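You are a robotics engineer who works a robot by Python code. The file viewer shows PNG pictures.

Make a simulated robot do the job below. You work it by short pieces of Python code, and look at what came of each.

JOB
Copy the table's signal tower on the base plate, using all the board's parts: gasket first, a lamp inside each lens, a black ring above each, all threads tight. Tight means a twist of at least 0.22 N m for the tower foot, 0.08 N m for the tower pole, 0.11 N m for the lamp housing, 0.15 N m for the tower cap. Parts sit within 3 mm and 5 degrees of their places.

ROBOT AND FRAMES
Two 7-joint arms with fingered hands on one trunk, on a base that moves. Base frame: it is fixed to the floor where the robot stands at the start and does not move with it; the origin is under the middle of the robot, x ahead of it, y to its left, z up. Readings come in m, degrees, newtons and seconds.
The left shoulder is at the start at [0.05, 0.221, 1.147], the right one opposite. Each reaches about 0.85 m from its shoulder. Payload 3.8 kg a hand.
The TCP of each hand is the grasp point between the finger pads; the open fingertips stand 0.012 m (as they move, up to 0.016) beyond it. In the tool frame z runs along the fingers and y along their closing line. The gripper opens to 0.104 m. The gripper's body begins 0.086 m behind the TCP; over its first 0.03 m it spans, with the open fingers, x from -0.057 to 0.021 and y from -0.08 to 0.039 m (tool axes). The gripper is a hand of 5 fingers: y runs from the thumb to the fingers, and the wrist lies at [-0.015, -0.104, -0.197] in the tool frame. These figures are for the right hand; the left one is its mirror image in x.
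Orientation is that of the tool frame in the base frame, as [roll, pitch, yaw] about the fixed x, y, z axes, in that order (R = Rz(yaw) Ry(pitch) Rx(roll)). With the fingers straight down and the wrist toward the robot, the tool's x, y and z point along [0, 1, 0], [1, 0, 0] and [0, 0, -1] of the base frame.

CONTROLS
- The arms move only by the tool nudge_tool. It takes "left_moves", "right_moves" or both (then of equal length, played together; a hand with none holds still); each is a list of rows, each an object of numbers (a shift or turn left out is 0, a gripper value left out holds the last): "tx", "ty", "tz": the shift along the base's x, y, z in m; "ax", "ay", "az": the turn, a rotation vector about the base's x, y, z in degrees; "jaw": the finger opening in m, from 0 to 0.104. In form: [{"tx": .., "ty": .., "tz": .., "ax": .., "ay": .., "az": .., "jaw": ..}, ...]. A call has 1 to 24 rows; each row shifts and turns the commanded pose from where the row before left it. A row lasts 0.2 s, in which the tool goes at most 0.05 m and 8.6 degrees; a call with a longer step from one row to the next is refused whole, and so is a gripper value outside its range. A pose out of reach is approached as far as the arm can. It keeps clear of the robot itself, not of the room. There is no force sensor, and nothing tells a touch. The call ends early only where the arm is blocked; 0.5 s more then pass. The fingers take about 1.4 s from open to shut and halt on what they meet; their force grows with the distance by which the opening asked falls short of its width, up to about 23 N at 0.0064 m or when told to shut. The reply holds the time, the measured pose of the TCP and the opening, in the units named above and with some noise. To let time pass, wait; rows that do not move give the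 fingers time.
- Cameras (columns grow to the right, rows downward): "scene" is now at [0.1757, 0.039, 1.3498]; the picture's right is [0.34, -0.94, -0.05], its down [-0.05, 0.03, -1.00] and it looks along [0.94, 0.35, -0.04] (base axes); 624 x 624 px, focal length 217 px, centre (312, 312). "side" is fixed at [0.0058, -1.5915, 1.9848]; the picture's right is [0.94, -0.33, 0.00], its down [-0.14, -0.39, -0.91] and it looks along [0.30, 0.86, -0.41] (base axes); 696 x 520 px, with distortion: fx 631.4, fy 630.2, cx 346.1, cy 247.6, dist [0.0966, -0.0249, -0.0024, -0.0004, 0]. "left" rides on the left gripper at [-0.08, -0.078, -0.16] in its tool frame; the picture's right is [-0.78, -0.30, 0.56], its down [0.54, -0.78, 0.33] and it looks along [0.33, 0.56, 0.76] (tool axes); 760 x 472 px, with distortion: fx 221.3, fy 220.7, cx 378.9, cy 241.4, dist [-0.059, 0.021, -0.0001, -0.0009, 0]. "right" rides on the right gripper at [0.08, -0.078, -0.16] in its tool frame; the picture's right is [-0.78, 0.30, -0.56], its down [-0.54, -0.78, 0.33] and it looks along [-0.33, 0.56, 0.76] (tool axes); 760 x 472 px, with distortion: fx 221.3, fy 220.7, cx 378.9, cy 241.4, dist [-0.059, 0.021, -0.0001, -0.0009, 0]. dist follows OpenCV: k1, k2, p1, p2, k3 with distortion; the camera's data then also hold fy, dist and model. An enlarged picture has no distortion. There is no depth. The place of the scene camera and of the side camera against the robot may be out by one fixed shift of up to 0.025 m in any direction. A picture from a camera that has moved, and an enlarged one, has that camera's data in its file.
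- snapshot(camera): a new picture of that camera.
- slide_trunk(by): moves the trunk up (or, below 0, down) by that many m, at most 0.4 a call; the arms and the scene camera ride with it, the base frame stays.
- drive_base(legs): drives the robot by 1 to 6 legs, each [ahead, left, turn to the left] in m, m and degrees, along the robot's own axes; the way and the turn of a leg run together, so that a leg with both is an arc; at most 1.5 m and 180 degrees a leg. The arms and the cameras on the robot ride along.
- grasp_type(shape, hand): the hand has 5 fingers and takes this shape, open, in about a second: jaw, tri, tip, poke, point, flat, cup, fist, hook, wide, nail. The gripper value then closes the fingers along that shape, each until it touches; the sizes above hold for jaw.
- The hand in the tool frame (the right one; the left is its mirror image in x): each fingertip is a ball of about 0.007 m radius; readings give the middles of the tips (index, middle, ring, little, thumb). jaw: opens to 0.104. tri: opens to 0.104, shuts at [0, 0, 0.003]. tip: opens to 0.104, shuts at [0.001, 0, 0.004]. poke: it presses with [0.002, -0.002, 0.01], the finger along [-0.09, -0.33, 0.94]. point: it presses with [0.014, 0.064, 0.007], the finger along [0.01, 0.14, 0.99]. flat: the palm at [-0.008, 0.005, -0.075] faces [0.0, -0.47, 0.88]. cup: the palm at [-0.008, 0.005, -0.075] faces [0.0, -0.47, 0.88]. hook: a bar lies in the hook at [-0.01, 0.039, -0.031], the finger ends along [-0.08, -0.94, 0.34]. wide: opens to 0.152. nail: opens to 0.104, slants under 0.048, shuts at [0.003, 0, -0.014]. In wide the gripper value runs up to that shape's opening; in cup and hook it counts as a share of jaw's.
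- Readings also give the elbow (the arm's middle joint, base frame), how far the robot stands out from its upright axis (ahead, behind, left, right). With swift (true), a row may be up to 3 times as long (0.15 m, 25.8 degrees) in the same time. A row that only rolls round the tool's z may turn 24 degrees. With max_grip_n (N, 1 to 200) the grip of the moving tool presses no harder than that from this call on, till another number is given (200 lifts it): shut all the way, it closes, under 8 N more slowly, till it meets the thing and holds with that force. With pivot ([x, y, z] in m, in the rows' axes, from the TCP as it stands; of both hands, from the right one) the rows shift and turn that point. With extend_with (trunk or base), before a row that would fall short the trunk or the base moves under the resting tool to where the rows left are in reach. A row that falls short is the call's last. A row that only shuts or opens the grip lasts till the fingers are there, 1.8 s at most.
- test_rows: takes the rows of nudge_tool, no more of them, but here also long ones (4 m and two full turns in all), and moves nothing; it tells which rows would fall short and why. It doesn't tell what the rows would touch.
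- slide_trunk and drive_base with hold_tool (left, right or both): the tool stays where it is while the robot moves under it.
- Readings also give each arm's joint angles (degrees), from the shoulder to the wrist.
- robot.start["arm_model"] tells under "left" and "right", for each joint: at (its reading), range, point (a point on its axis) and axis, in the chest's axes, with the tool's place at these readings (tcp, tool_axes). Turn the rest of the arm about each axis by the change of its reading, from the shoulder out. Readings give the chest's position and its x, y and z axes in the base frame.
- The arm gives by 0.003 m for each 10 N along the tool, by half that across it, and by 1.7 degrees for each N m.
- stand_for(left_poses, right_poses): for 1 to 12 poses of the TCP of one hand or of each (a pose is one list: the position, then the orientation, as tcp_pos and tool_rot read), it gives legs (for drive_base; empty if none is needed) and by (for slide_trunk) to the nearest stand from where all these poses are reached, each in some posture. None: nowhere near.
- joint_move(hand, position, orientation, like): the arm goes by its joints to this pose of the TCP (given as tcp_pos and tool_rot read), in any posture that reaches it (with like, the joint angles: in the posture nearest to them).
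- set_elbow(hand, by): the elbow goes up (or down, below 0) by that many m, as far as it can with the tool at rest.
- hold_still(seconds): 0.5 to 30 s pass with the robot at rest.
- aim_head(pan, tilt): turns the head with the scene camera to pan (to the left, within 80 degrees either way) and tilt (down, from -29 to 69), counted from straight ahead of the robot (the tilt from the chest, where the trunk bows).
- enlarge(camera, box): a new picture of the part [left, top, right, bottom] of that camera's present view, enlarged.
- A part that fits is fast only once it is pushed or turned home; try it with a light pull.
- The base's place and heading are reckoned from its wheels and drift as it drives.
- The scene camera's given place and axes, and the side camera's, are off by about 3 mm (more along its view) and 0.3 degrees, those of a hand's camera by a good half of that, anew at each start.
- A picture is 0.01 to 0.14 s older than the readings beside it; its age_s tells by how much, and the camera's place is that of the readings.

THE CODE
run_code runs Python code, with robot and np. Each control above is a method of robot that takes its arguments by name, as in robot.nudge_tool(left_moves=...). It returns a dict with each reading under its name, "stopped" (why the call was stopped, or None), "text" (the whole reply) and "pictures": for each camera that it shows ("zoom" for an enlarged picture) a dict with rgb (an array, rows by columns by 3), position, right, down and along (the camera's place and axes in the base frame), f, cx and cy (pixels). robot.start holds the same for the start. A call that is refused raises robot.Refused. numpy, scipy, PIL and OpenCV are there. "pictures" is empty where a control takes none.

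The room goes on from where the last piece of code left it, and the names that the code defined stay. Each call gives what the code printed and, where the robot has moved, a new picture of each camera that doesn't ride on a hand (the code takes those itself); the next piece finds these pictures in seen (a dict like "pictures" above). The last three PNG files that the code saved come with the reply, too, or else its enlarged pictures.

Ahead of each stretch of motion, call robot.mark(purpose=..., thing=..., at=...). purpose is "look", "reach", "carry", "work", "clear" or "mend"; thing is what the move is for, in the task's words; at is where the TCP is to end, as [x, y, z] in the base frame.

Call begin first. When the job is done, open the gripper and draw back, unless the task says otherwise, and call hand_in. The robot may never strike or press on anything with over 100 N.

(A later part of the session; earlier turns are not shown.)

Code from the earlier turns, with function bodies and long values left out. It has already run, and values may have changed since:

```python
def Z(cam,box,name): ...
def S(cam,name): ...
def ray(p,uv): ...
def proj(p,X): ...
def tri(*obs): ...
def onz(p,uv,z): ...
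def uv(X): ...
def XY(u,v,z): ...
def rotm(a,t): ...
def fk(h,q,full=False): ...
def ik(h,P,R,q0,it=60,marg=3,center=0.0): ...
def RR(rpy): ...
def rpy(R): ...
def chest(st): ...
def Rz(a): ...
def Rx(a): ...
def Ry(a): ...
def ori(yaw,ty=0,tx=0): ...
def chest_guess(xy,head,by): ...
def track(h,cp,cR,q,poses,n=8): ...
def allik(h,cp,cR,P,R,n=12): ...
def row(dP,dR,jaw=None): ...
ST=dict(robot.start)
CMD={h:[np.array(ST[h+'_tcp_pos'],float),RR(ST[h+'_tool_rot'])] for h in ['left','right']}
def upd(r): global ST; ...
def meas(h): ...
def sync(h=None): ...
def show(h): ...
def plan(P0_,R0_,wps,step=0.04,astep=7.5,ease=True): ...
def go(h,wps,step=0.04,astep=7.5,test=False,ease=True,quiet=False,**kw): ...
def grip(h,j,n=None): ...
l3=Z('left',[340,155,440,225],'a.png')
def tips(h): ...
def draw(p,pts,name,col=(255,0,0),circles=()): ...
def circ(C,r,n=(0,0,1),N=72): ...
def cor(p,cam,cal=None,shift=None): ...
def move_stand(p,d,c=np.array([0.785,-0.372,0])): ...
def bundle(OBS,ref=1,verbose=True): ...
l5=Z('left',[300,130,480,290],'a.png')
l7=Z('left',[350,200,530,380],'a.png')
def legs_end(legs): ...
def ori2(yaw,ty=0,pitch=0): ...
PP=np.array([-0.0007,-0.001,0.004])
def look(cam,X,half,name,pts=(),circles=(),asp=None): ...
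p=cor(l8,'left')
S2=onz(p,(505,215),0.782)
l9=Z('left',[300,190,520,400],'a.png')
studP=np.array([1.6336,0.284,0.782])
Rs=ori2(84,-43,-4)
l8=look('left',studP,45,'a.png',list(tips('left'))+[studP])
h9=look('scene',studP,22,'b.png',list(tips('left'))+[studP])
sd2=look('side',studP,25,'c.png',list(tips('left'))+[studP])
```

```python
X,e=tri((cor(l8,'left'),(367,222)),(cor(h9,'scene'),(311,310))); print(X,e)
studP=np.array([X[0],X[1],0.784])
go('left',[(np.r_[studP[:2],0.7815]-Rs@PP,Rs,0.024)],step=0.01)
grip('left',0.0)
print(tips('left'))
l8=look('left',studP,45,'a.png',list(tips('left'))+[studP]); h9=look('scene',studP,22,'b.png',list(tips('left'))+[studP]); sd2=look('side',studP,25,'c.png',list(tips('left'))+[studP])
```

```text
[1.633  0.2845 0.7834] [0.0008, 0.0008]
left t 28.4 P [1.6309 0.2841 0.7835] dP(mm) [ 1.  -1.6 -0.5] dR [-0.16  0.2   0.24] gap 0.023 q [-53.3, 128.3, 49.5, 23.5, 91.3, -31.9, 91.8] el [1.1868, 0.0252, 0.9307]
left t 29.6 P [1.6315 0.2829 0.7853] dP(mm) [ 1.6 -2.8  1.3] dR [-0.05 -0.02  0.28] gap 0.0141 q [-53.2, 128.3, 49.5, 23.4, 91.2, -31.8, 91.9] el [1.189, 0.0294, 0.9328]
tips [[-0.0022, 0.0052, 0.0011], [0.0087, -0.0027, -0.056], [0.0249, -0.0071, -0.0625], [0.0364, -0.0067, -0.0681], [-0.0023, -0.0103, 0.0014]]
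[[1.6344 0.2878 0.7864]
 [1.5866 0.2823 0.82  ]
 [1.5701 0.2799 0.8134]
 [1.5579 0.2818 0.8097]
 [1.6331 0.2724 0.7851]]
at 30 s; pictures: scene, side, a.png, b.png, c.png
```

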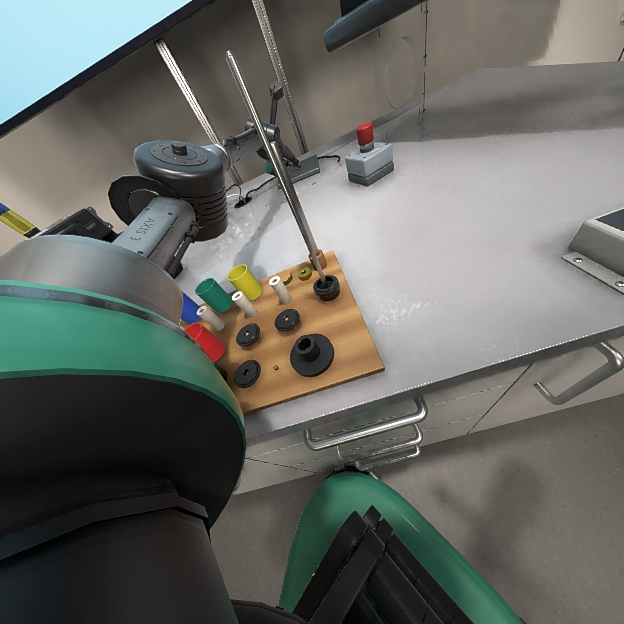

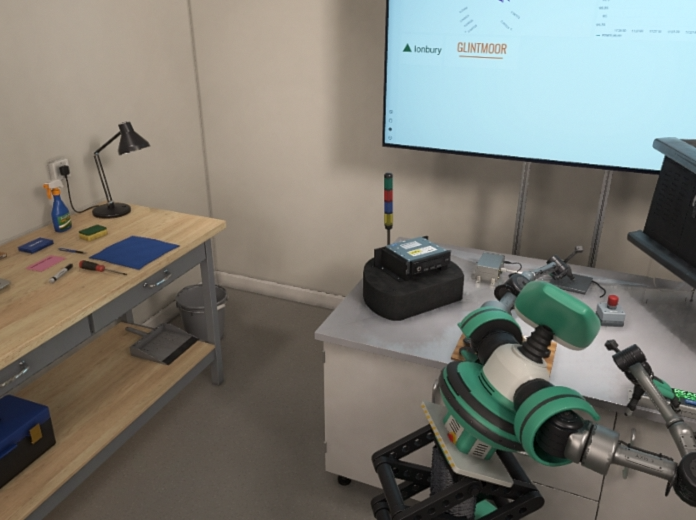

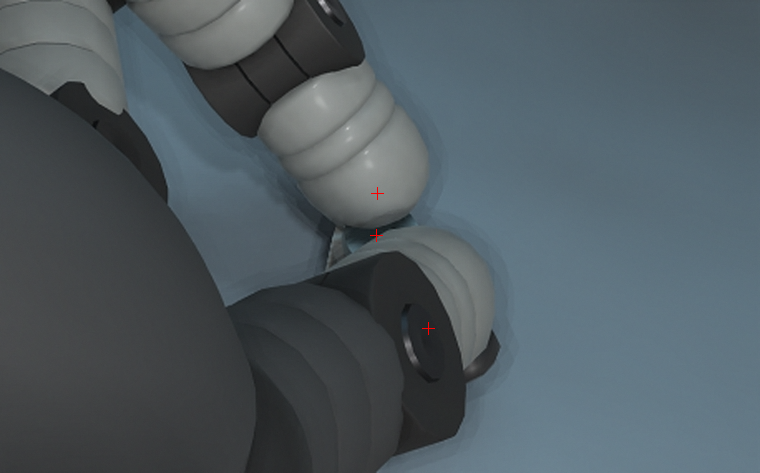

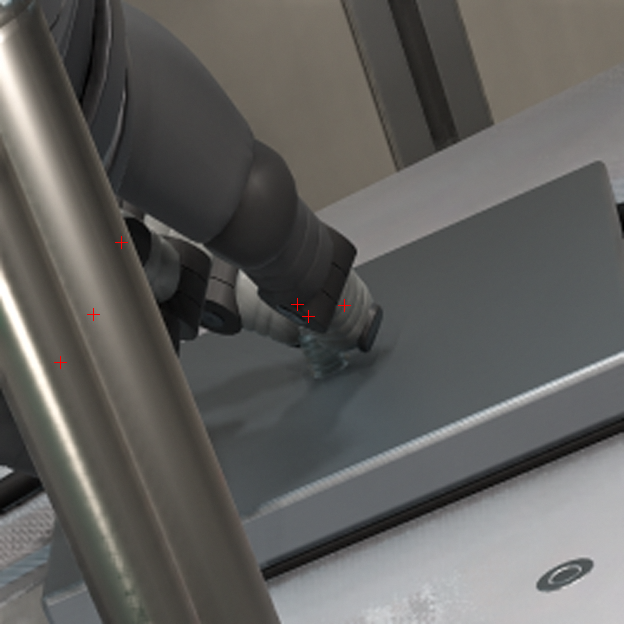

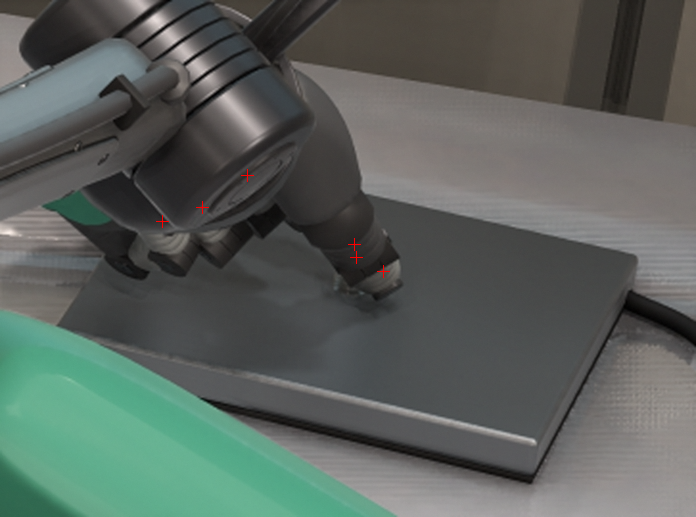

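```python
robot.mark(purpose='mend',thing='base plate',at=[1.631,0.284,0.778])
grip('left',0.024)
print(tips('left'))
l8=look('left',studP,45,'a.png',list(tips('left'))+[studP]); h9=look('scene',studP,18,'b.png',list(tips('left'))+[studP]); sd2=look('side',studP,25,'c.png',list(tips('left'))+[studP])
```

```text
left t 30.8 P [1.6284 0.2859 0.7819] dP(mm) [-1.5  0.2 -2.1] dR [-0.11  0.09  0.41] gap 0.0259 q [-53.3, 128.3, 49.5, 23.3, 91.3, -31.8, 91.7] el [1.1863, 0.0247, 0.9355]
tips [[-0.0025, 0.0096, 0.0017], [0.0079, -0.0029, -0.055], [0.0241, -0.0064, -0.0632], [0.0371, -0.0091, -0.0683], [-0.0036, -0.015, 0.0014]]
[[1.6323 0.2951 0.783 ]
 [1.5849 0.2849 0.8165]
 [1.5672 0.2834 0.8113]
 [1.554  0.2824 0.806 ]
 [1.6305 0.2706 0.7823]]
at 31 s; pictures: scene, side, a.png, b.png, c.png
```

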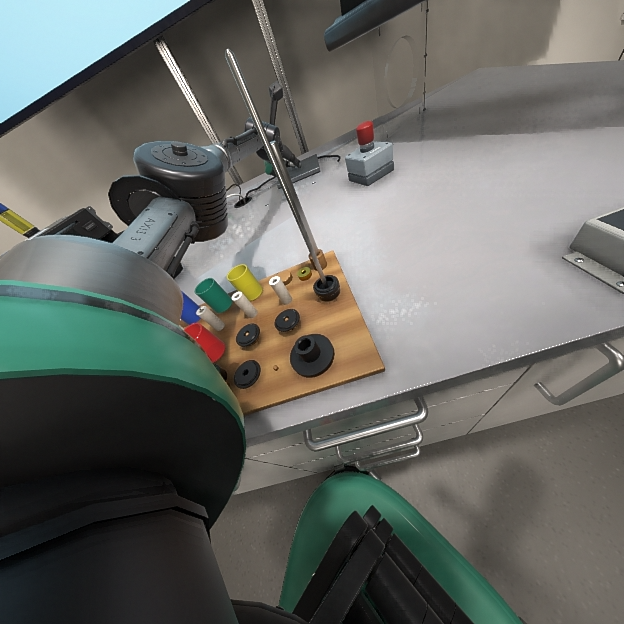

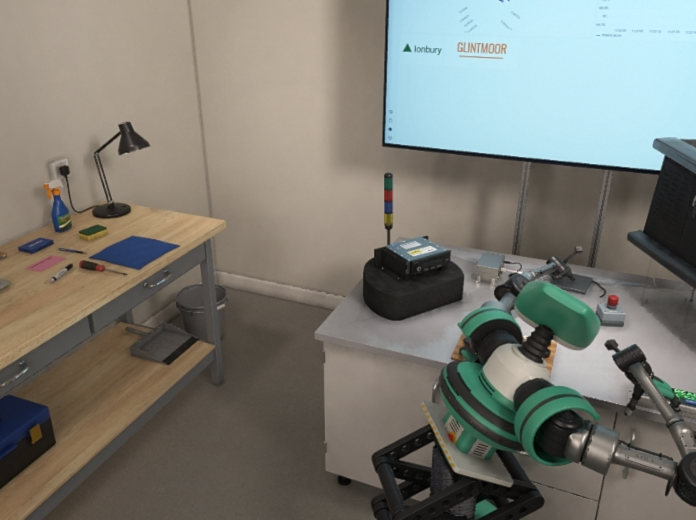

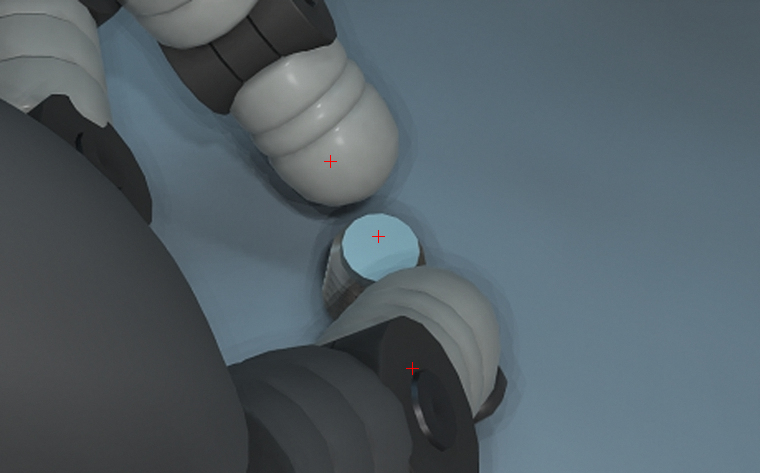

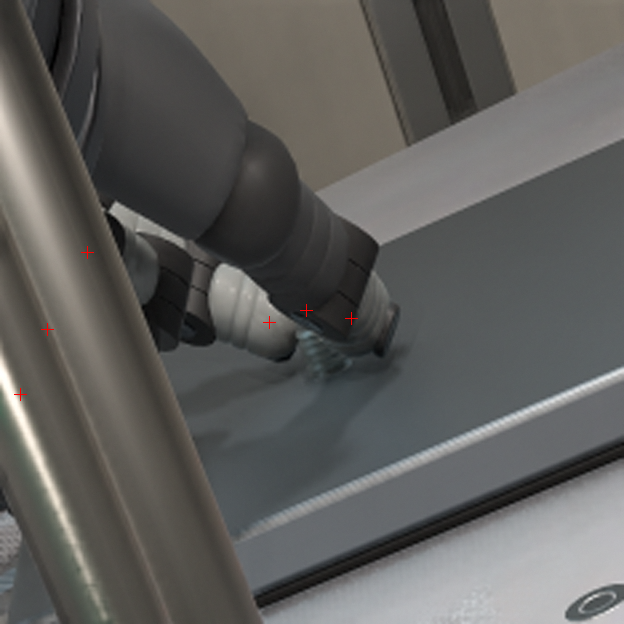

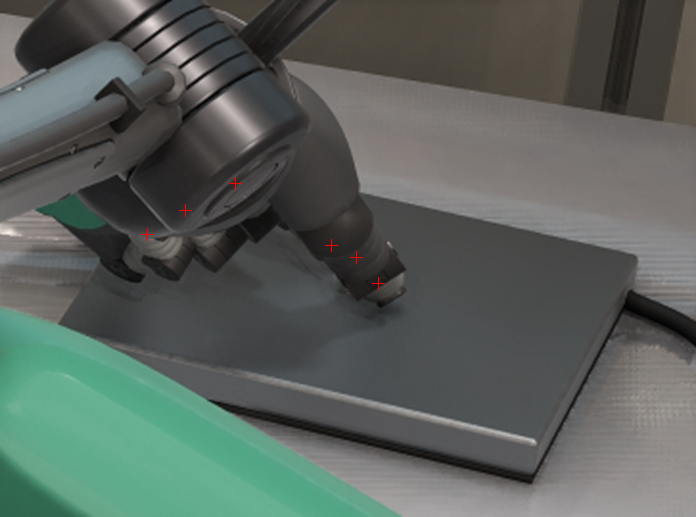

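```python
for z in [0.770,0.773,0.776,0.779]:
    out=[]
    for p,c in [(l3,[(196,290),(368,79),(336,421)]),(l5,[(421,236),(634,316),(319,397)]),(l7,[(306,54),(605,170),(219,341)]),(l9,[(294,80),(540,178),(140,306)])]:
        Q=[onz(cor(p,'left'),px,z) for px in c]; out+=[np.linalg.norm(Q[1]-Q[0]),np.linalg.norm(Q[2]-Q[0])]
    print(z,np.array(out))
A=[];B=[];C=[]
for k in range(12):
    r=robot.snapshot(camera='left'); A.append(r['pictures']['left']['position']); 
    if k==0: print(r.keys(), r['text'])
    if 'left_tcp_pos' in r: B.append(r['left_tcp_pos']); C.append(r['left_fingertips'])
print(np.std(A,0),np.mean(A,0)); 
if B: print(np.std(B,0),np.mean(B,0),np.mean(C,0))
```

```text
0.77 [0.1399 0.1383 0.1404 0.1379 0.1412 0.1455 0.141  0.1419]
0.773 [0.1391 0.1375 0.1391 0.1366 0.1393 0.1436 0.139  0.1398]
0.776 [0.1383 0.1366 0.1377 0.1352 0.1374 0.1416 0.1369 0.1378]
0.779 [0.1375 0.1358 0.1363 0.1339 0.1355 0.1397 0.1348 0.1357]
dict_keys(['stopped', 'text', 'taken', 'pictures']) taken
[0. 0. 0.] [1.5702 0.2023 0.9493]
at 31 s; pictures: none, as the robot has not moved
```

```python
P,R=CMD['left']
go('left',[(P+[0,0,0.005],R)],step=0.01); print(ST['left_fingertips'][0],ST['left_fingertips'][4]); print(tips('left')[[0,4]])
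l8=look('left',studP,45,'a.png',list(tips('left'))+[studP]); h9=look('scene',studP,18,'b.png',list(tips('left'))+[studP]); sd2=look('side',studP,25,'c.png',list(tips('left'))+[studP])
```

```text
left t 31.5 P [1.63   0.2839 0.7863] dP(mm) [ 0.1 -1.8 -2.7] dR [-0.07  0.29  0.41] gap 0.0252 q [-52.5, 128.1, 49.1, 24.1, 90.7, -32.3, 92.1] el [1.1878, 0.0285, 0.9373]
[-0.0025, 0.0096, 0.0017] [-0.0006, -0.0172, 0.0016]
[[1.6339 0.2931 0.7874]
 [1.6298 0.2667 0.7844]]
at 32 s; pictures: scene, side, a.png, b.png, c.png
```

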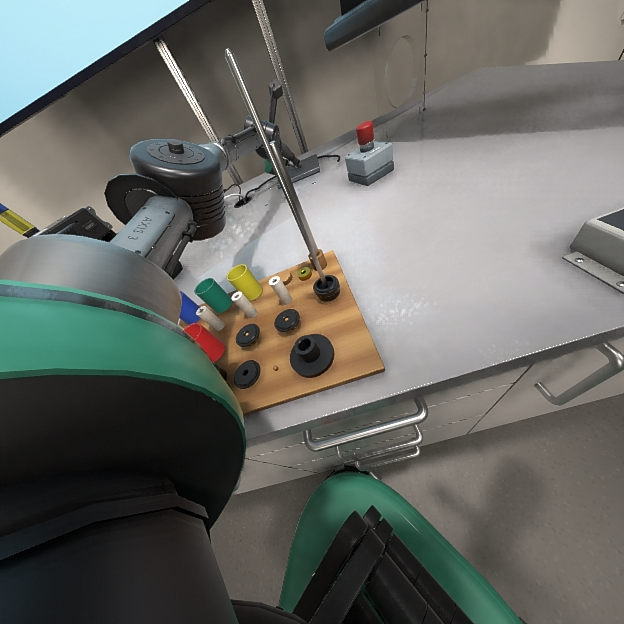

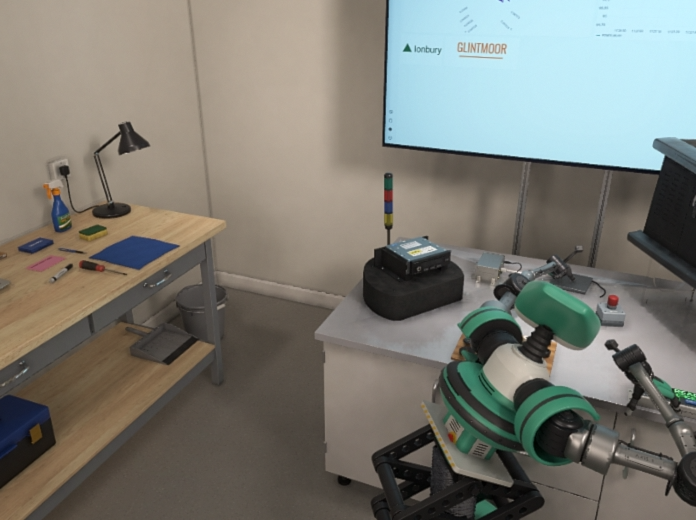

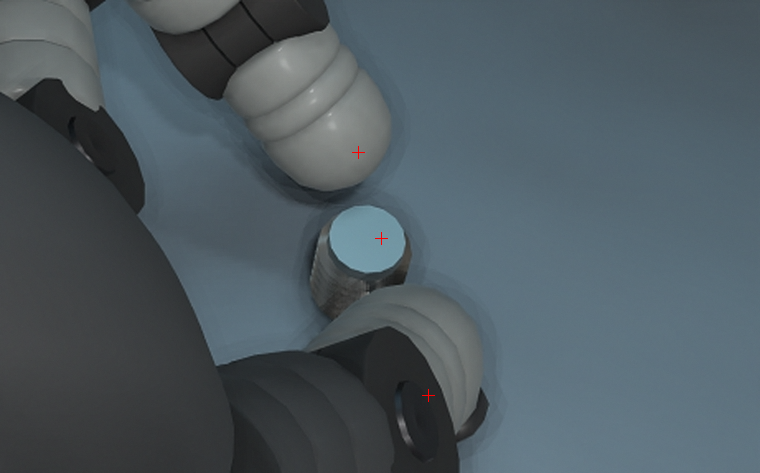

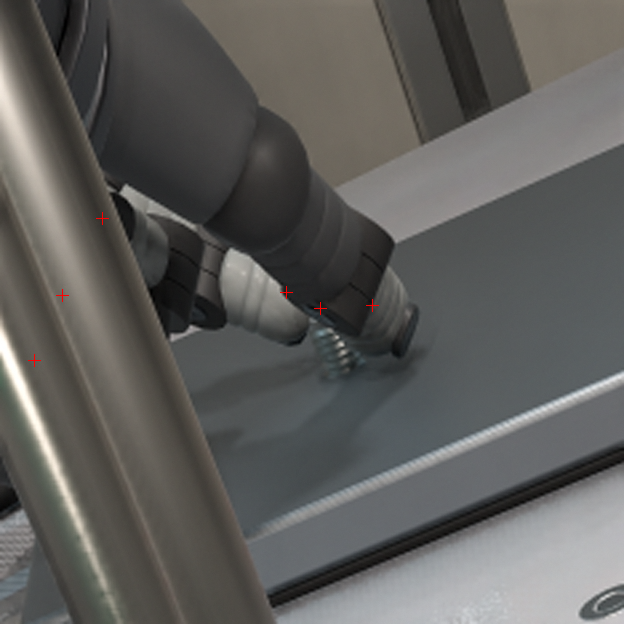

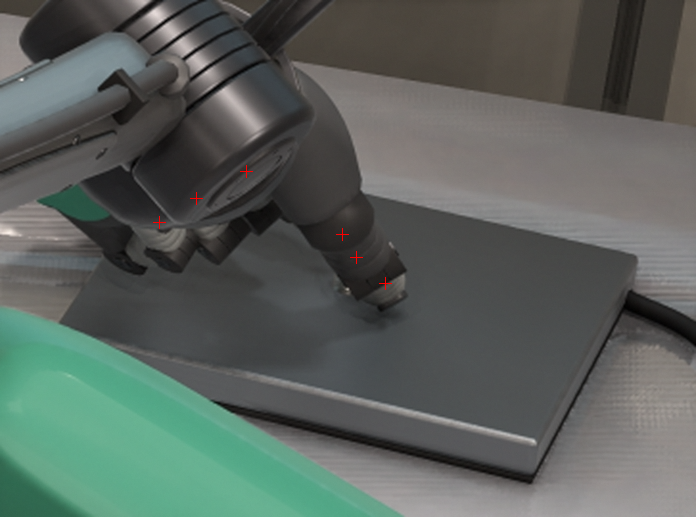

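```python
X=onz(cor(l8,'left'),(367,239),0.783); print(X)
studP=np.array([1.6324,0.2835,0.783])
for pitch,ty,yaw in [(0,-44,86),(0,-45,86),(0,-46,86),(1,-46,86)]:
    R=ori2(yaw,ty,pitch); rows,_=plan(*CMD['left'],[(np.r_[studP[:2],0.779]-R@PP,R)],step=0.02); print(pitch,ty,robot.test_rows(left_moves=rows)['text'].split('\n')[0][:120])
Rs=ori2(86,-45,0)
go('left',[(np.r_[studP[:2],0.7835]-Rs@PP,Rs,0.032)],step=0.004,astep=2)
def ti(h='left'): 
    T=np.array(ST[h+'_fingertips']); print('  idx',T[0],'thb',T[4],'world',tips(h)[0],tips(h)[4])
ti()
for z in [0.782,0.7805]:
    go('left',[(np.r_[studP[:2],z]-Rs@PP,Rs)]); ti()
l8=look('left',studP,60,'a.png',list(tips('left'))+[studP]); h9=look('scene',studP,18,'b.png',list(tips('left'))+[studP]); sd2=look('side',studP,25,'c.png',list(tips('left'))+[studP])
```

```text
[1.632  0.2854 0.783 ]
0 -44 every row is in reach
0 -45 every row is in reach
0 -46 every row is in reach
1 -46 every row is in reach
left t 32.9 P [1.6288 0.285  0.7846] dP(mm) [-0.4  0.3 -1.2] dR [-0.14  0.01  0.36] gap 0.0332 q [-53.5, 128.1, 51.2, 22.5, 93.8, -33.2, 92.6] el [1.1861, 0.0278, 0.9294]
  idx [-0.0003  0.0221  0.0038] thb [-0.0002 -0.0236  0.0029] world [1.6331 0.3069 0.7821] [1.6295 0.2613 0.7827]
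left t 33.4 P [1.6287 0.285  0.7849] dP(mm) [-0.5  0.3  0.6] dR [-0.22 -0.19  0.39] gap 0.0323 q [-53.6, 128.1, 51.3, 22.5, 93.8, -33.1, 92.6] el [1.1861, 0.0278, 0.9294]
  idx [-0.0003  0.0229  0.0039] thb [-0.0002 -0.0236  0.0029] world [1.6331 0.3077 0.7823] [1.6294 0.2613 0.7831]
left t 34.1 P [1.6287 0.2853 0.7847] dP(mm) [-0.5  0.6  1.9] dR [-0.23 -0.29  0.49] gap 0.0332 q [-54.1, 128.3, 51.6, 21.9, 94.3, -33.0, 92.2] el [1.1891, 0.0261, 0.9312]
  idx [-0.0003  0.0229  0.0039] thb [-0.0002 -0.0236  0.0029] world [1.6331 0.308  0.7821] [1.6295 0.2616 0.7829]
at 34 s; pictures: scene, side, a.png, b.png, c.png
```

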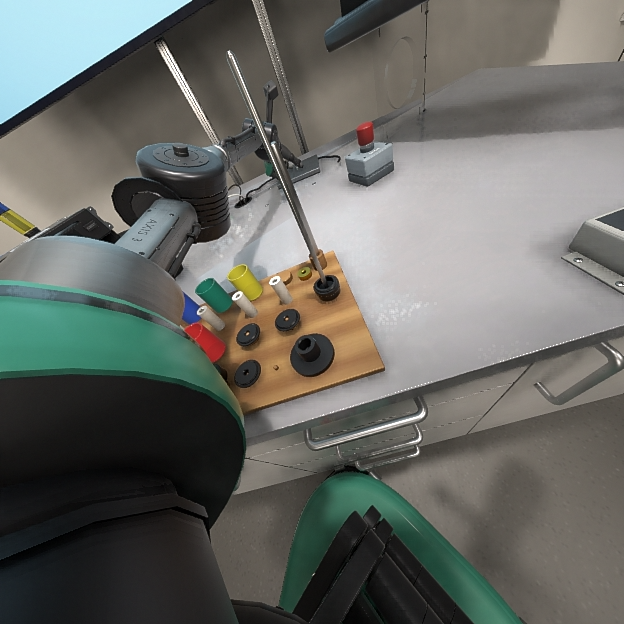

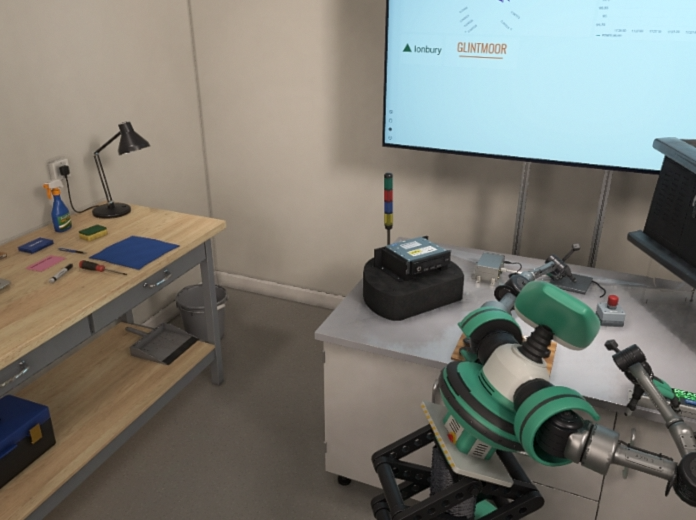

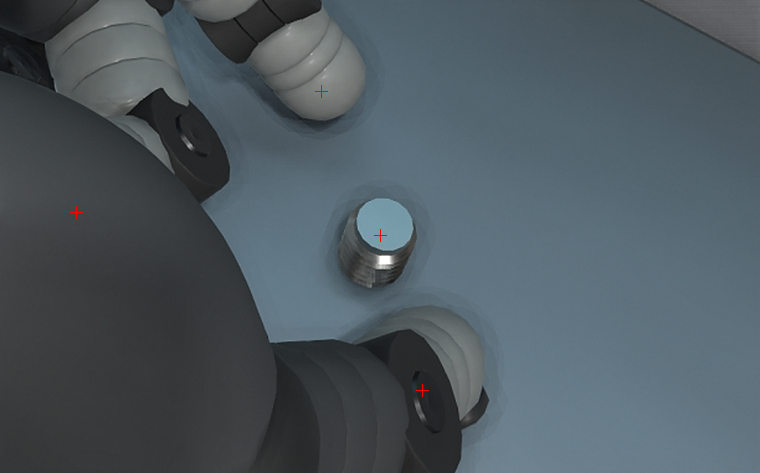

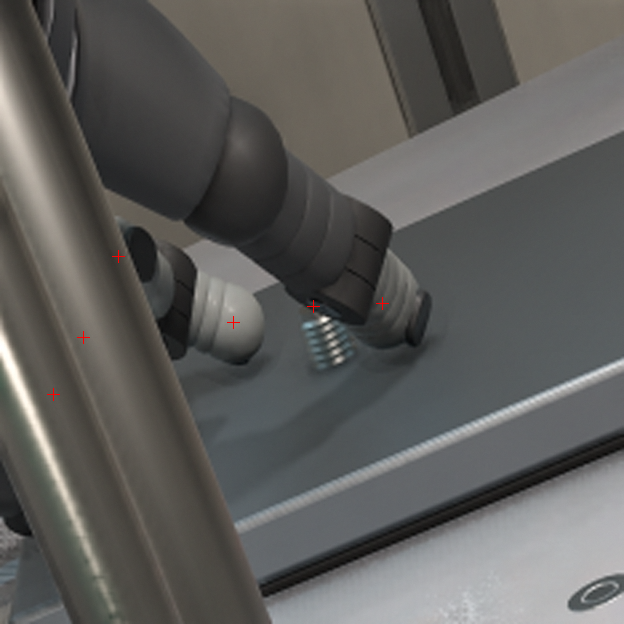

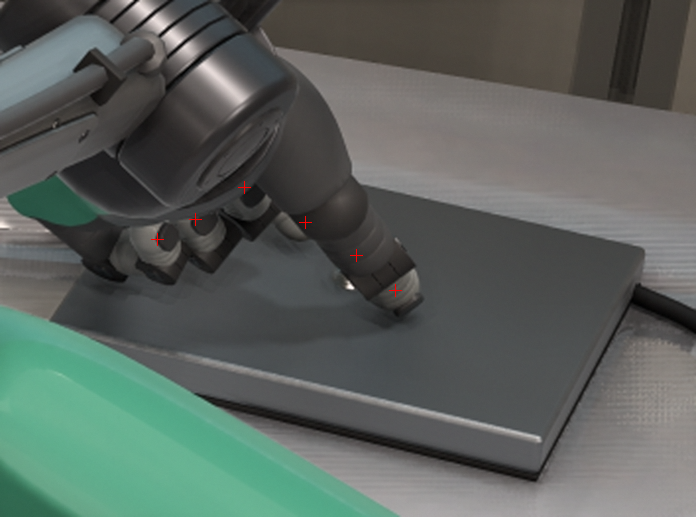

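```python
X=onz(cor(l8,'left'),(384,224),0.783); print(X, ST['left_fingertips'])
go('left',[(np.r_[1.6335,0.2852,0.7815]-Rs@PP,Rs)]); ti()
grip('left',0.0,n=10); ti()
l8=look('left',studP,45,'a.png',list(tips('left'))+[studP]); h9=look('scene',studP,18,'b.png',list(tips('left'))+[studP])
```

```text
[1.6336 0.2848 0.783 ] [[-0.0003, 0.0229, 0.0039], [0.0083, -0.0038, -0.0473], [0.0249, -0.0067, -0.0549], [0.0367, -0.0082, -0.0612], [-0.0002, -0.0236, 0.0029]]
left t 34.9 P [1.629  0.2869 0.7862] dP(mm) [-1.3  0.5  2.4] dR [-0.43 -0.07  0.38] gap 0.033 q [-54.9, 129.3, 53.3, 18.9, 96.5, -33.6, 88.8] el [1.194, 0.0198, 0.926]
  idx [0.0001 0.0242 0.0037] thb [-0.0008 -0.0264  0.0036] world [1.6331 0.3109 0.7833] [1.6304 0.2603 0.7844]
left t 35.6 P [1.6292 0.2891 0.7859] dP(mm) [-1.1  2.7  2.1] dR [ 0.13 -0.21  0.64] gap 0.0161 q [-55.1, 129.5, 53.1, 18.5, 96.2, -33.4, 89.0] el [1.1887, 0.0233, 0.9209]
tips [[-0.0002, 0.0181, 0.0057], [0.0084, -0.0034, -0.0468], [0.0249, -0.0067, -0.0549], [0.0367, -0.0082, -0.0612], [-0.0004, -0.0195, 0.0036]]
  idx [-0.0002  0.0181  0.0057] thb [-0.0004 -0.0195  0.0036] world [1.6344 0.3069 0.7821] [1.6309 0.2695 0.7836]
at 36 s; pictures: scene, side, a.png, b.png
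```

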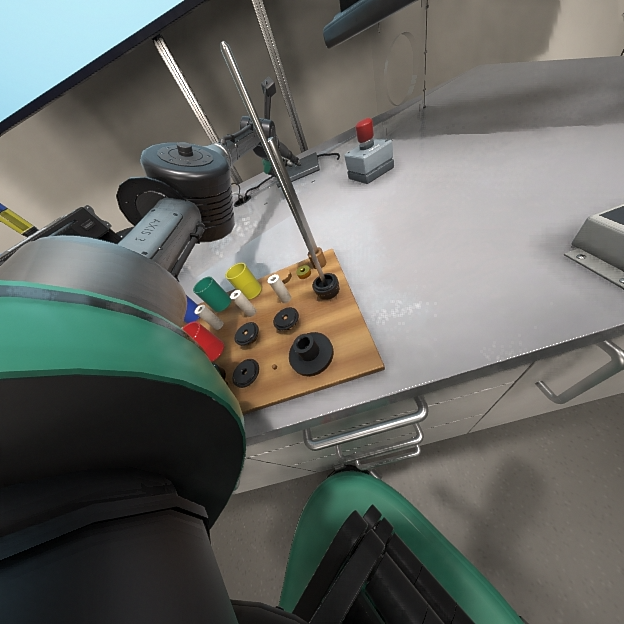

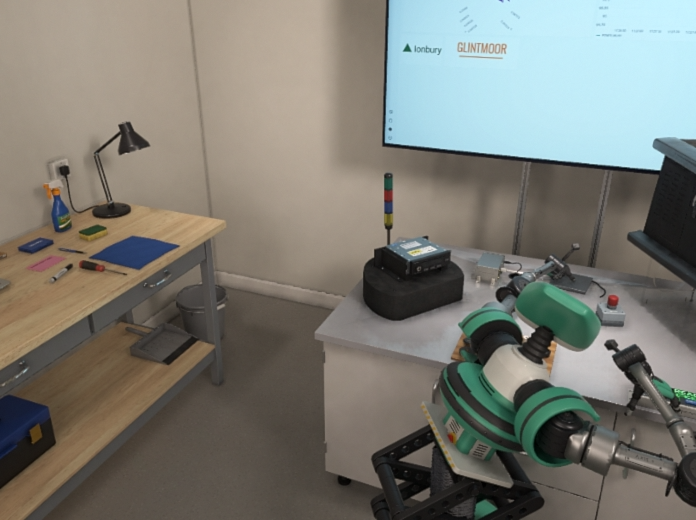

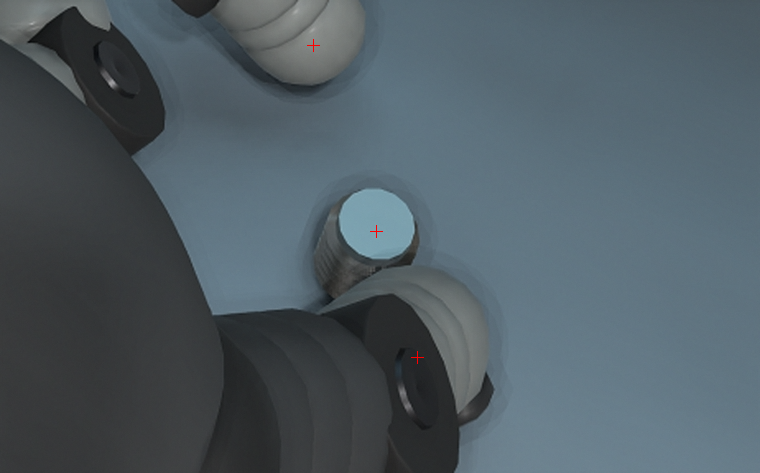

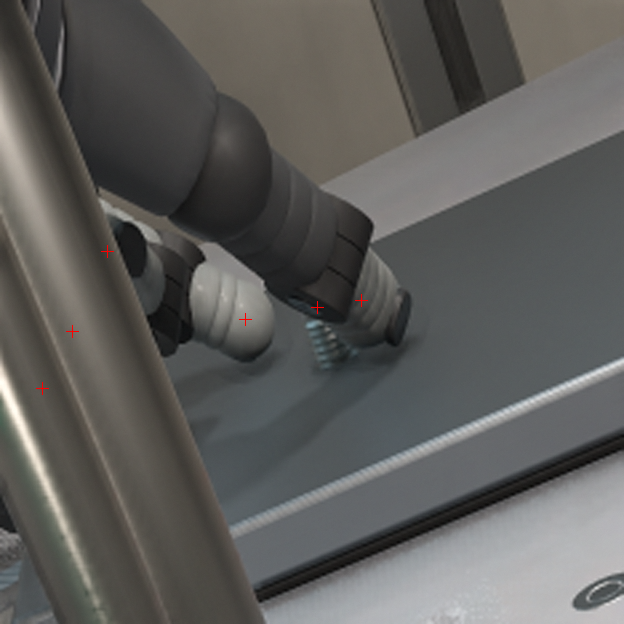

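```python
go('left',[(np.r_[1.6330,0.2848,0.783]-Rs@PP,Rs)]); ti()
grip('left',0.0,n=15); ti()
l8=look('left',studP,45,'a.png',list(tips('left'))+[studP]); h9=look('scene',studP,18,'b.png',list(tips('left'))+[studP])
```

```text
left t 36.5 P [1.6316 0.2868 0.7843] dP(mm) [ 1.8  0.8 -1. ] dR [-0.21  0.11  0.29] gap 0.0066 q [-54.2, 129.0, 52.6, 20.1, 95.6, -33.6, 89.9] el [1.1895, 0.0237, 0.9251]
  idx [-0.0014  0.0054  0.004 ] thb [-0.0012 -0.0141  0.0012] world [1.6358 0.2919 0.7824] [1.6324 0.2726 0.7843]
left t 37.2 P [1.6315 0.2866 0.7845] dP(mm) [ 1.7  0.6 -0.8] dR [-0.28  0.02  0.22] gap 0.0025 q [-54.0, 128.7, 52.3, 20.7, 95.2, -33.5, 90.4] el [1.1924, 0.0226, 0.923]
tips [[-0.0014, 0.0054, 0.004], [0.0079, -0.0028, -0.0571], [0.0245, -0.0057, -0.0636], [0.0357, -0.0074, -0.07], [-0.0009, -0.0139, 0.0031]]
  idx [-0.0014  0.0054  0.004 ] thb [-0.0009 -0.0139  0.0031] world [1.6357 0.2917 0.7826] [1.6334 0.2725 0.783 ]
at 37 s; pictures: scene, side, a.png, b.png
```

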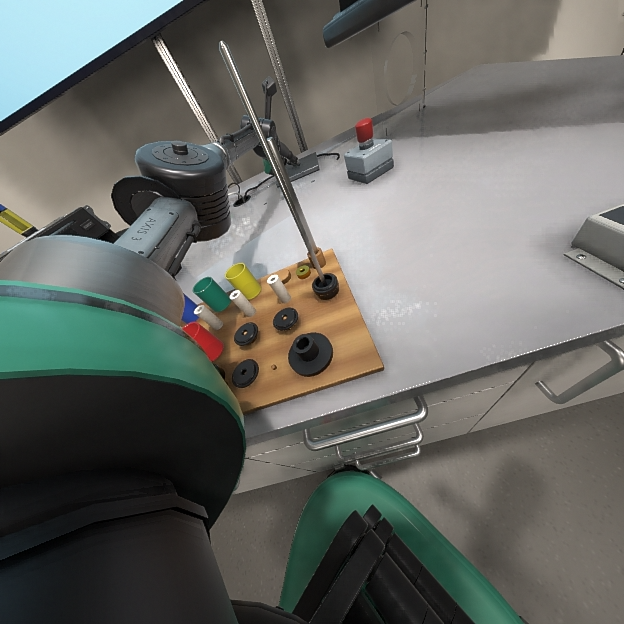

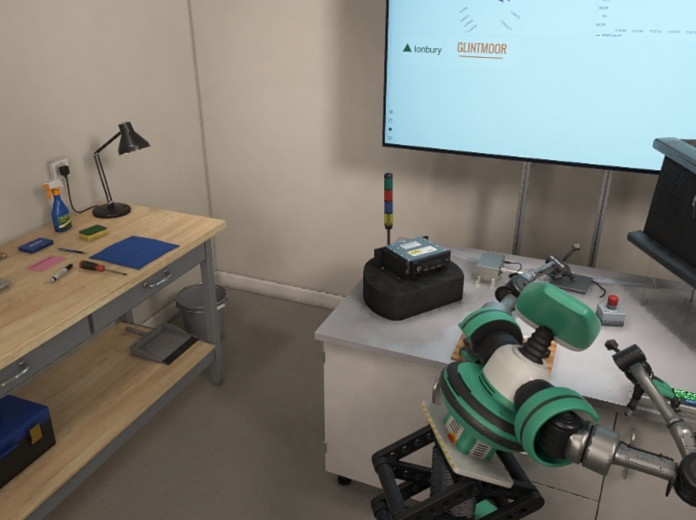

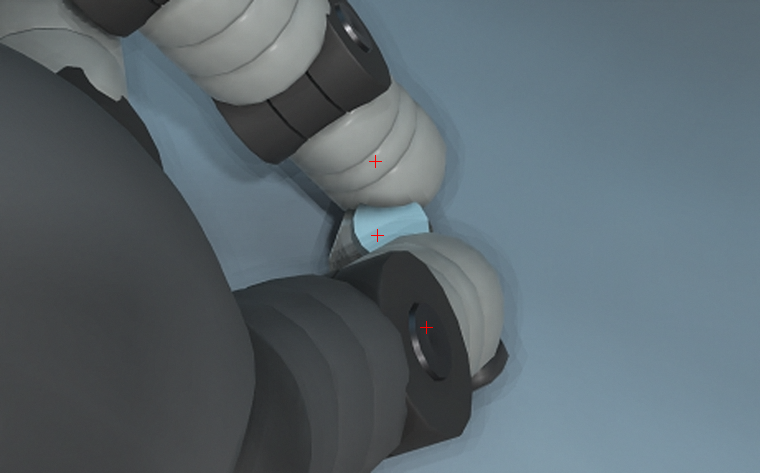

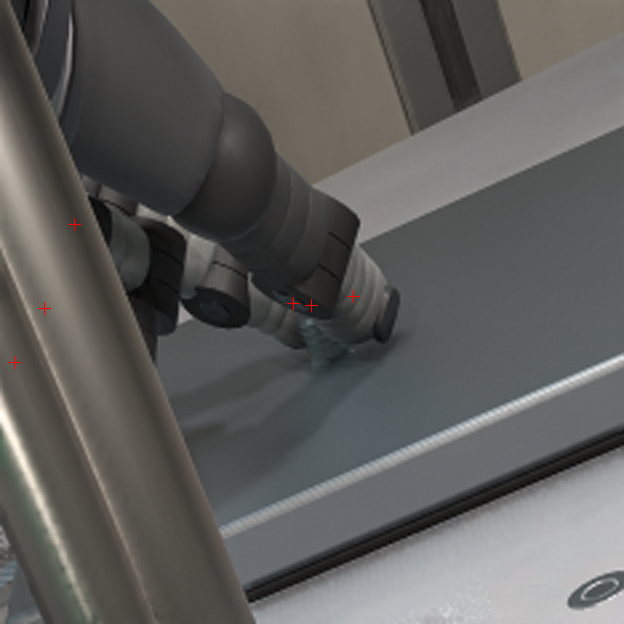

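```python
robot.mark(purpose='work',thing='base plate',at=list(XY(0.90,-0.82,0.785)))
P,R=CMD['left']
d=XY(-0.97,0.24,0)
go('left',[(P+0.03*d+[0,0,-0.0005],R)],step=0.006); ti(); print('elbow',uv(np.array(ST['left_elbow'])))
c=meas('left')[0]
l8=look('left',c,60,'a.png',list(tips('left'))); h9=look('scene',c,30,'b.png',list(tips('left')))
```

```text
left t 39.0 P [1.6047 0.2682 0.7827] dP(mm) [-0.1 -1.2 -2.1] dR [ 0.  -0.   0.4] gap 0.0 q [-36.7, 117.5, 40.3, 48.3, 73.4, -35.6, 113.5] el [1.139, 0.0682, 0.9601]
  idx [-0.0026  0.0031  0.0037] thb [-0.0022 -0.0067  0.0011] world [1.6093 0.271  0.7819] [1.6066 0.2614 0.7835]
elbow [ 0.817  -0.7965  0.9601]
at 39 s; pictures: scene, side, a.png, b.png
```

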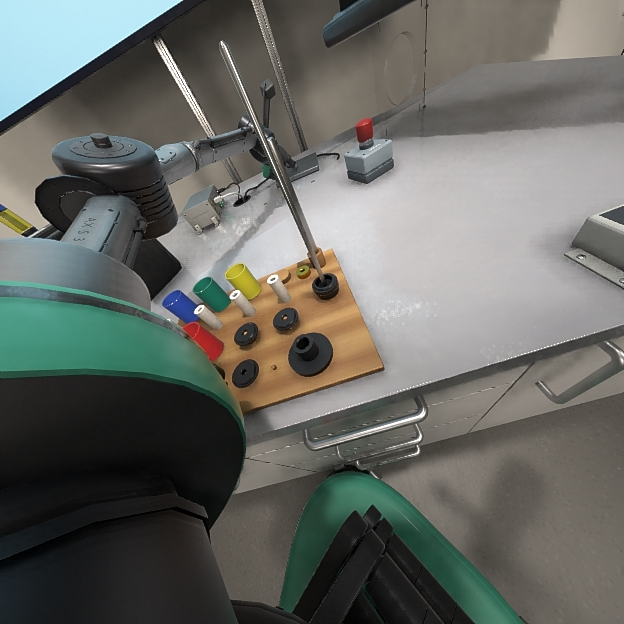

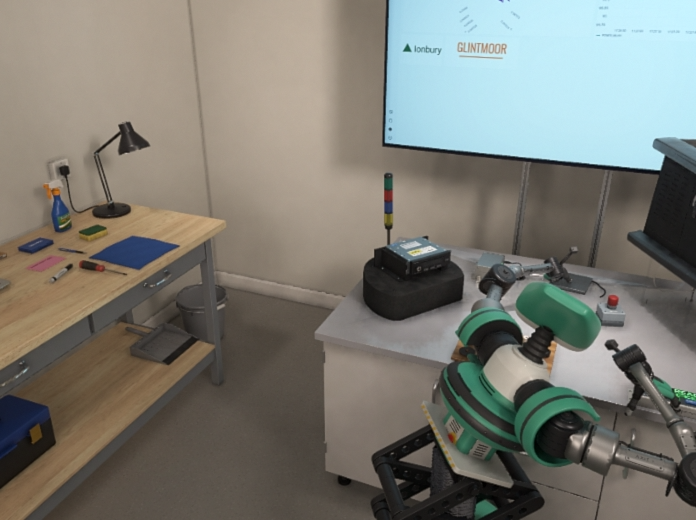

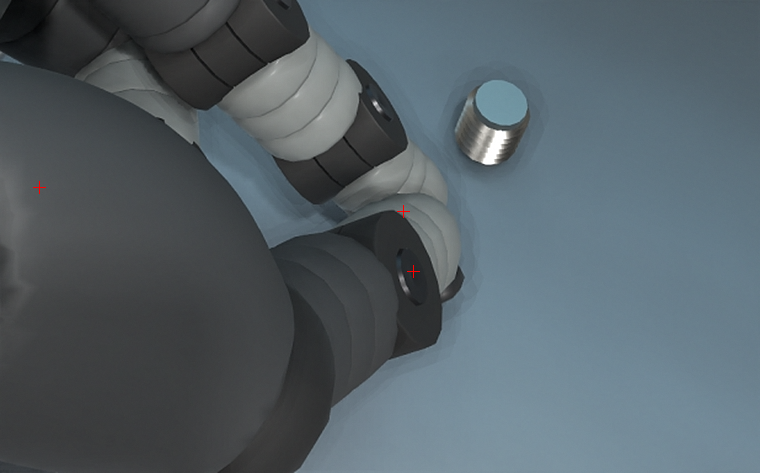

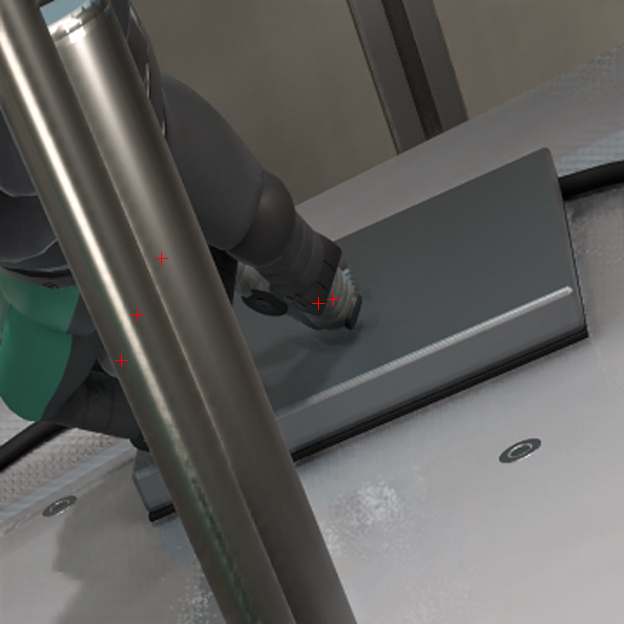

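```python
X=onz(cor(l8,'left'),(501,103),0.783); print(X,uv(X))
l9=Z('left',[290,150,560,420],'a.png'); sd2=look('side',X,35,'b.png',[X])
print(ST['left_fingertips'])
```

```text
[1.6306 0.2831 0.783 ] [ 1.3068 -1.0155  0.783 ]
[[-0.0026, 0.0031, 0.0037], [0.008, -0.0017, -0.0583], [0.0251, -0.0046, -0.0659], [0.0381, -0.0067, -0.0707], [-0.0022, -0.0067, 0.0011]]
at 39 s; pictures: a.png, b.png
```

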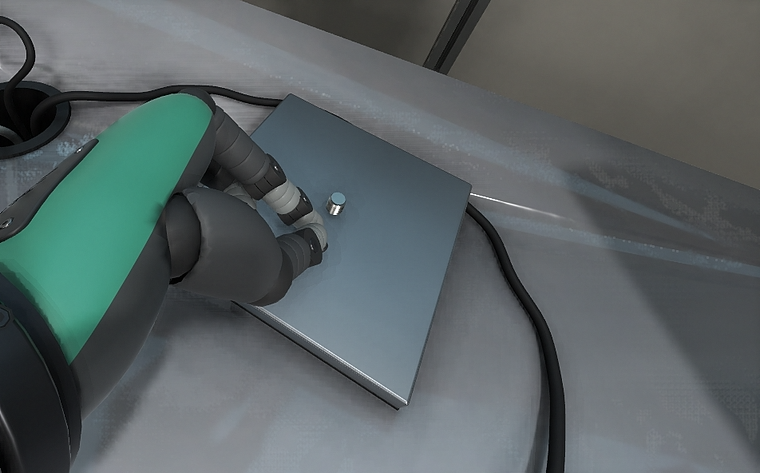

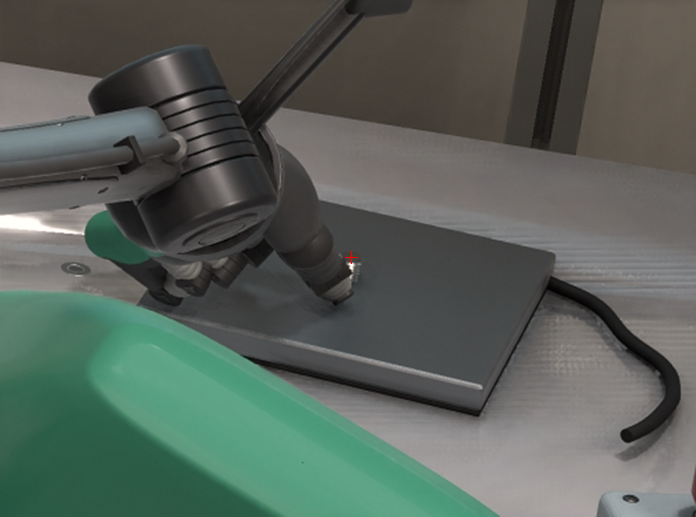

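```python
p=cor(l9,'left'); Q=[onz(p,px,0.7725) for px in [(289,93),(472,185),(408,403)]]
print([uv(q) for q in Q]); d1=Q[1]-Q[2]; d2=Q[1]-Q[0]; print(np.linalg.norm(d1),np.linalg.norm(d2),np.degrees(np.arctan2(d1[1],d1[0])),np.degrees(np.arctan2(d2[1],d2[0]))+90,(Q[0]+Q[2])/2)
studP=np.array([1.6306,0.2831,0.783])
for yaw in [42,36]:
  for pitch in [-10,-12,-14,-16]:
    R=ori2(yaw,0,pitch); f=np.array([np.cos(np.radians(yaw)),np.sin(np.radians(yaw)),0])
    Pf=np.r_[studP[:2],0.7825]+0.009*f      # finger ball centres when holding
    P=Pf-R@np.array([0.0025,0.044,0.004])
    rows,_=plan(*CMD['left'],[(CMD['left'][0]+[-0.02,-0.02,0.03],None),(P+[0,0,0.025],R),(P,R)]); print(yaw,pitch,P,'thumb z',(P+R@[0,-0.045,0.003])[2].round(4),robot.test_rows(left_moves=rows)['text'].split('\n')[0][:220])
```

```text
[array([ 1.3854, -0.9553,  0.7725]), array([ 1.3656, -1.0948,  0.7725]), array([ 1.2276, -1.0751,  0.7725])]
0.1394022321345778 0.1409250443871478 39.59899555647763 39.62075127970542 [1.6301 0.2831 0.7725]
42 -10 [1.6062 0.2578 0.7788] thumb z 0.768 left hand would fall short: row 10 (row 10: the arm is stretched; short by 0.006 m and 5.0 degrees; no clear posture reaches the last pose from here; it does with the base 0.1 m ahead and 0.0 to the left; it does with th
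42 -12 [1.6064 0.2579 0.7773] thumb z 0.765 every row is in reach
42 -14 [1.6065 0.258  0.7757] thumb z 0.7619 every row is in reach
42 -16 [1.6067 0.2582 0.7742] thumb z 0.7589 every row is in reach
36 -10 [1.6037 0.2605 0.7788] thumb z 0.768 left hand would fall short: row 11 (row 11: the arm is stretched; short by 0.006 m and 5.0 degrees; no clear posture reaches the last pose from here; it does with the base 0.1 m ahead and 0.0 to the left; it does with th
36 -12 [1.6039 0.2606 0.7773] thumb z 0.765 every row is in reach
36 -14 [1.604  0.2607 0.7757] thumb z 0.7619 every row is in reach
36 -16 [1.6042 0.2609 0.7742] thumb z 0.7589 every row is in reach
at 39 s; pictures: scene, side
```

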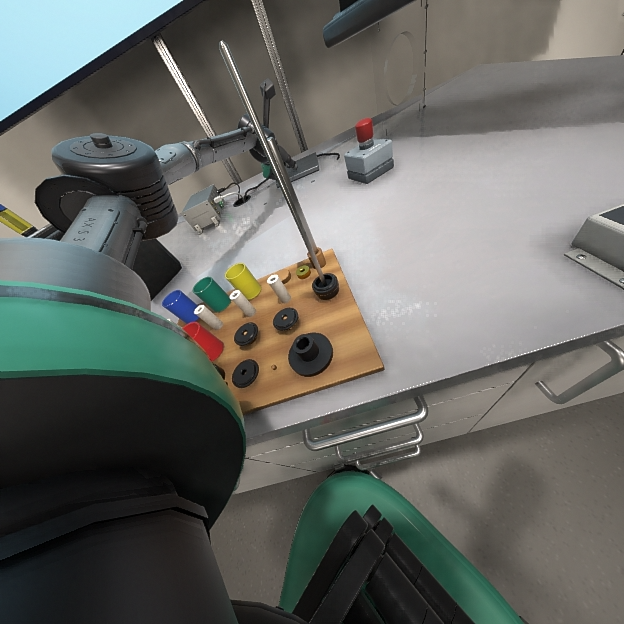

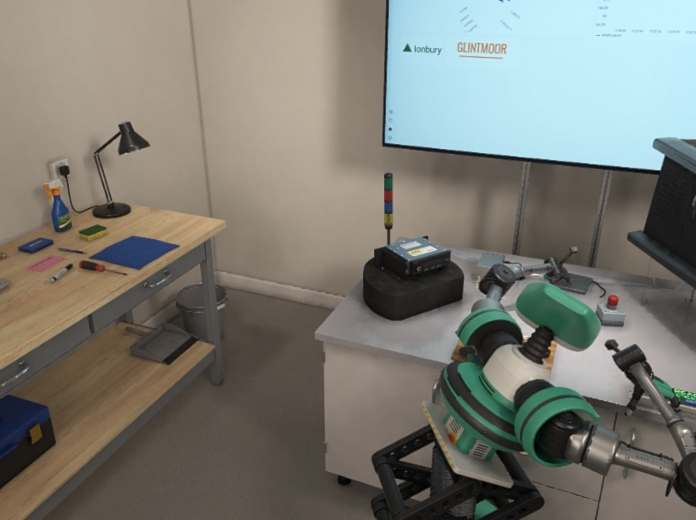

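```python
robot.mark(purpose='mend',thing='base plate',at=[1.602,0.256,0.779])
Rg=ori2(39.6,0,-10.5); f=np.array([np.cos(np.radians(39.6)),np.sin(np.radians(39.6)),0])
Pg=np.r_[studP[:2],0.7825]+0.009*f-Rg@np.array([0.0025,0.049,0.004]); print(Pg)
go('left',[(CMD['left'][0]+[-0.005,-0.005,0.02],None,0.03),(Pg+[0,0,0.035]-0.008*f,Rg,0.09)],step=0.02,max_grip_n=200)
r=upd(robot.grasp_type(shape='tri',hand='left')); print(ST['left_fingertips'],ST['left_finger_gap']); print(tips('left')); print('elbow',uv(np.array(ST['left_elbow'])))
go('left',[(Pg,Rg)],test=True)
l8=look('left',Pg,110,'a.png',list(tips('left'))+[studP]); h9=look('scene',Pg,35,'b.png',list(tips('left'))+[studP]); sd2=look('side',Pg,35,'c.png',list(tips('left'))+[studP])
```

```text
[1.6014 0.2557 0.7775]
left t 42.4 P [1.5952 0.2511 0.8114] dP(mm) [-0.1  0.5 -1.1] dR [0.01 0.14 0.4 ] gap 0.0905 q [-44.3, 130.0, 51.4, 22.7, 99.9, -47.2, 22.8] el [1.1871, 0.0196, 0.9622]
[[-0.0098, 0.0558, 0.0037], [0.0084, 0.0538, 0.0037], [0.0247, -0.0074, -0.0565], [0.0355, -0.0083, -0.0618], [0.0005, -0.0599, 0.0016]] 0.0962
[[1.6441 0.2794 0.8175]
 [1.6309 0.2921 0.8172]
 [1.566  0.2589 0.8655]
 [1.5577 0.266  0.8705]
 [1.55   0.2139 0.7989]]
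elbow [ 0.8134 -0.8648  0.9622]
1 every row is in reach
at 43 s; pictures: scene, side, a.png, b.png, c.png
```

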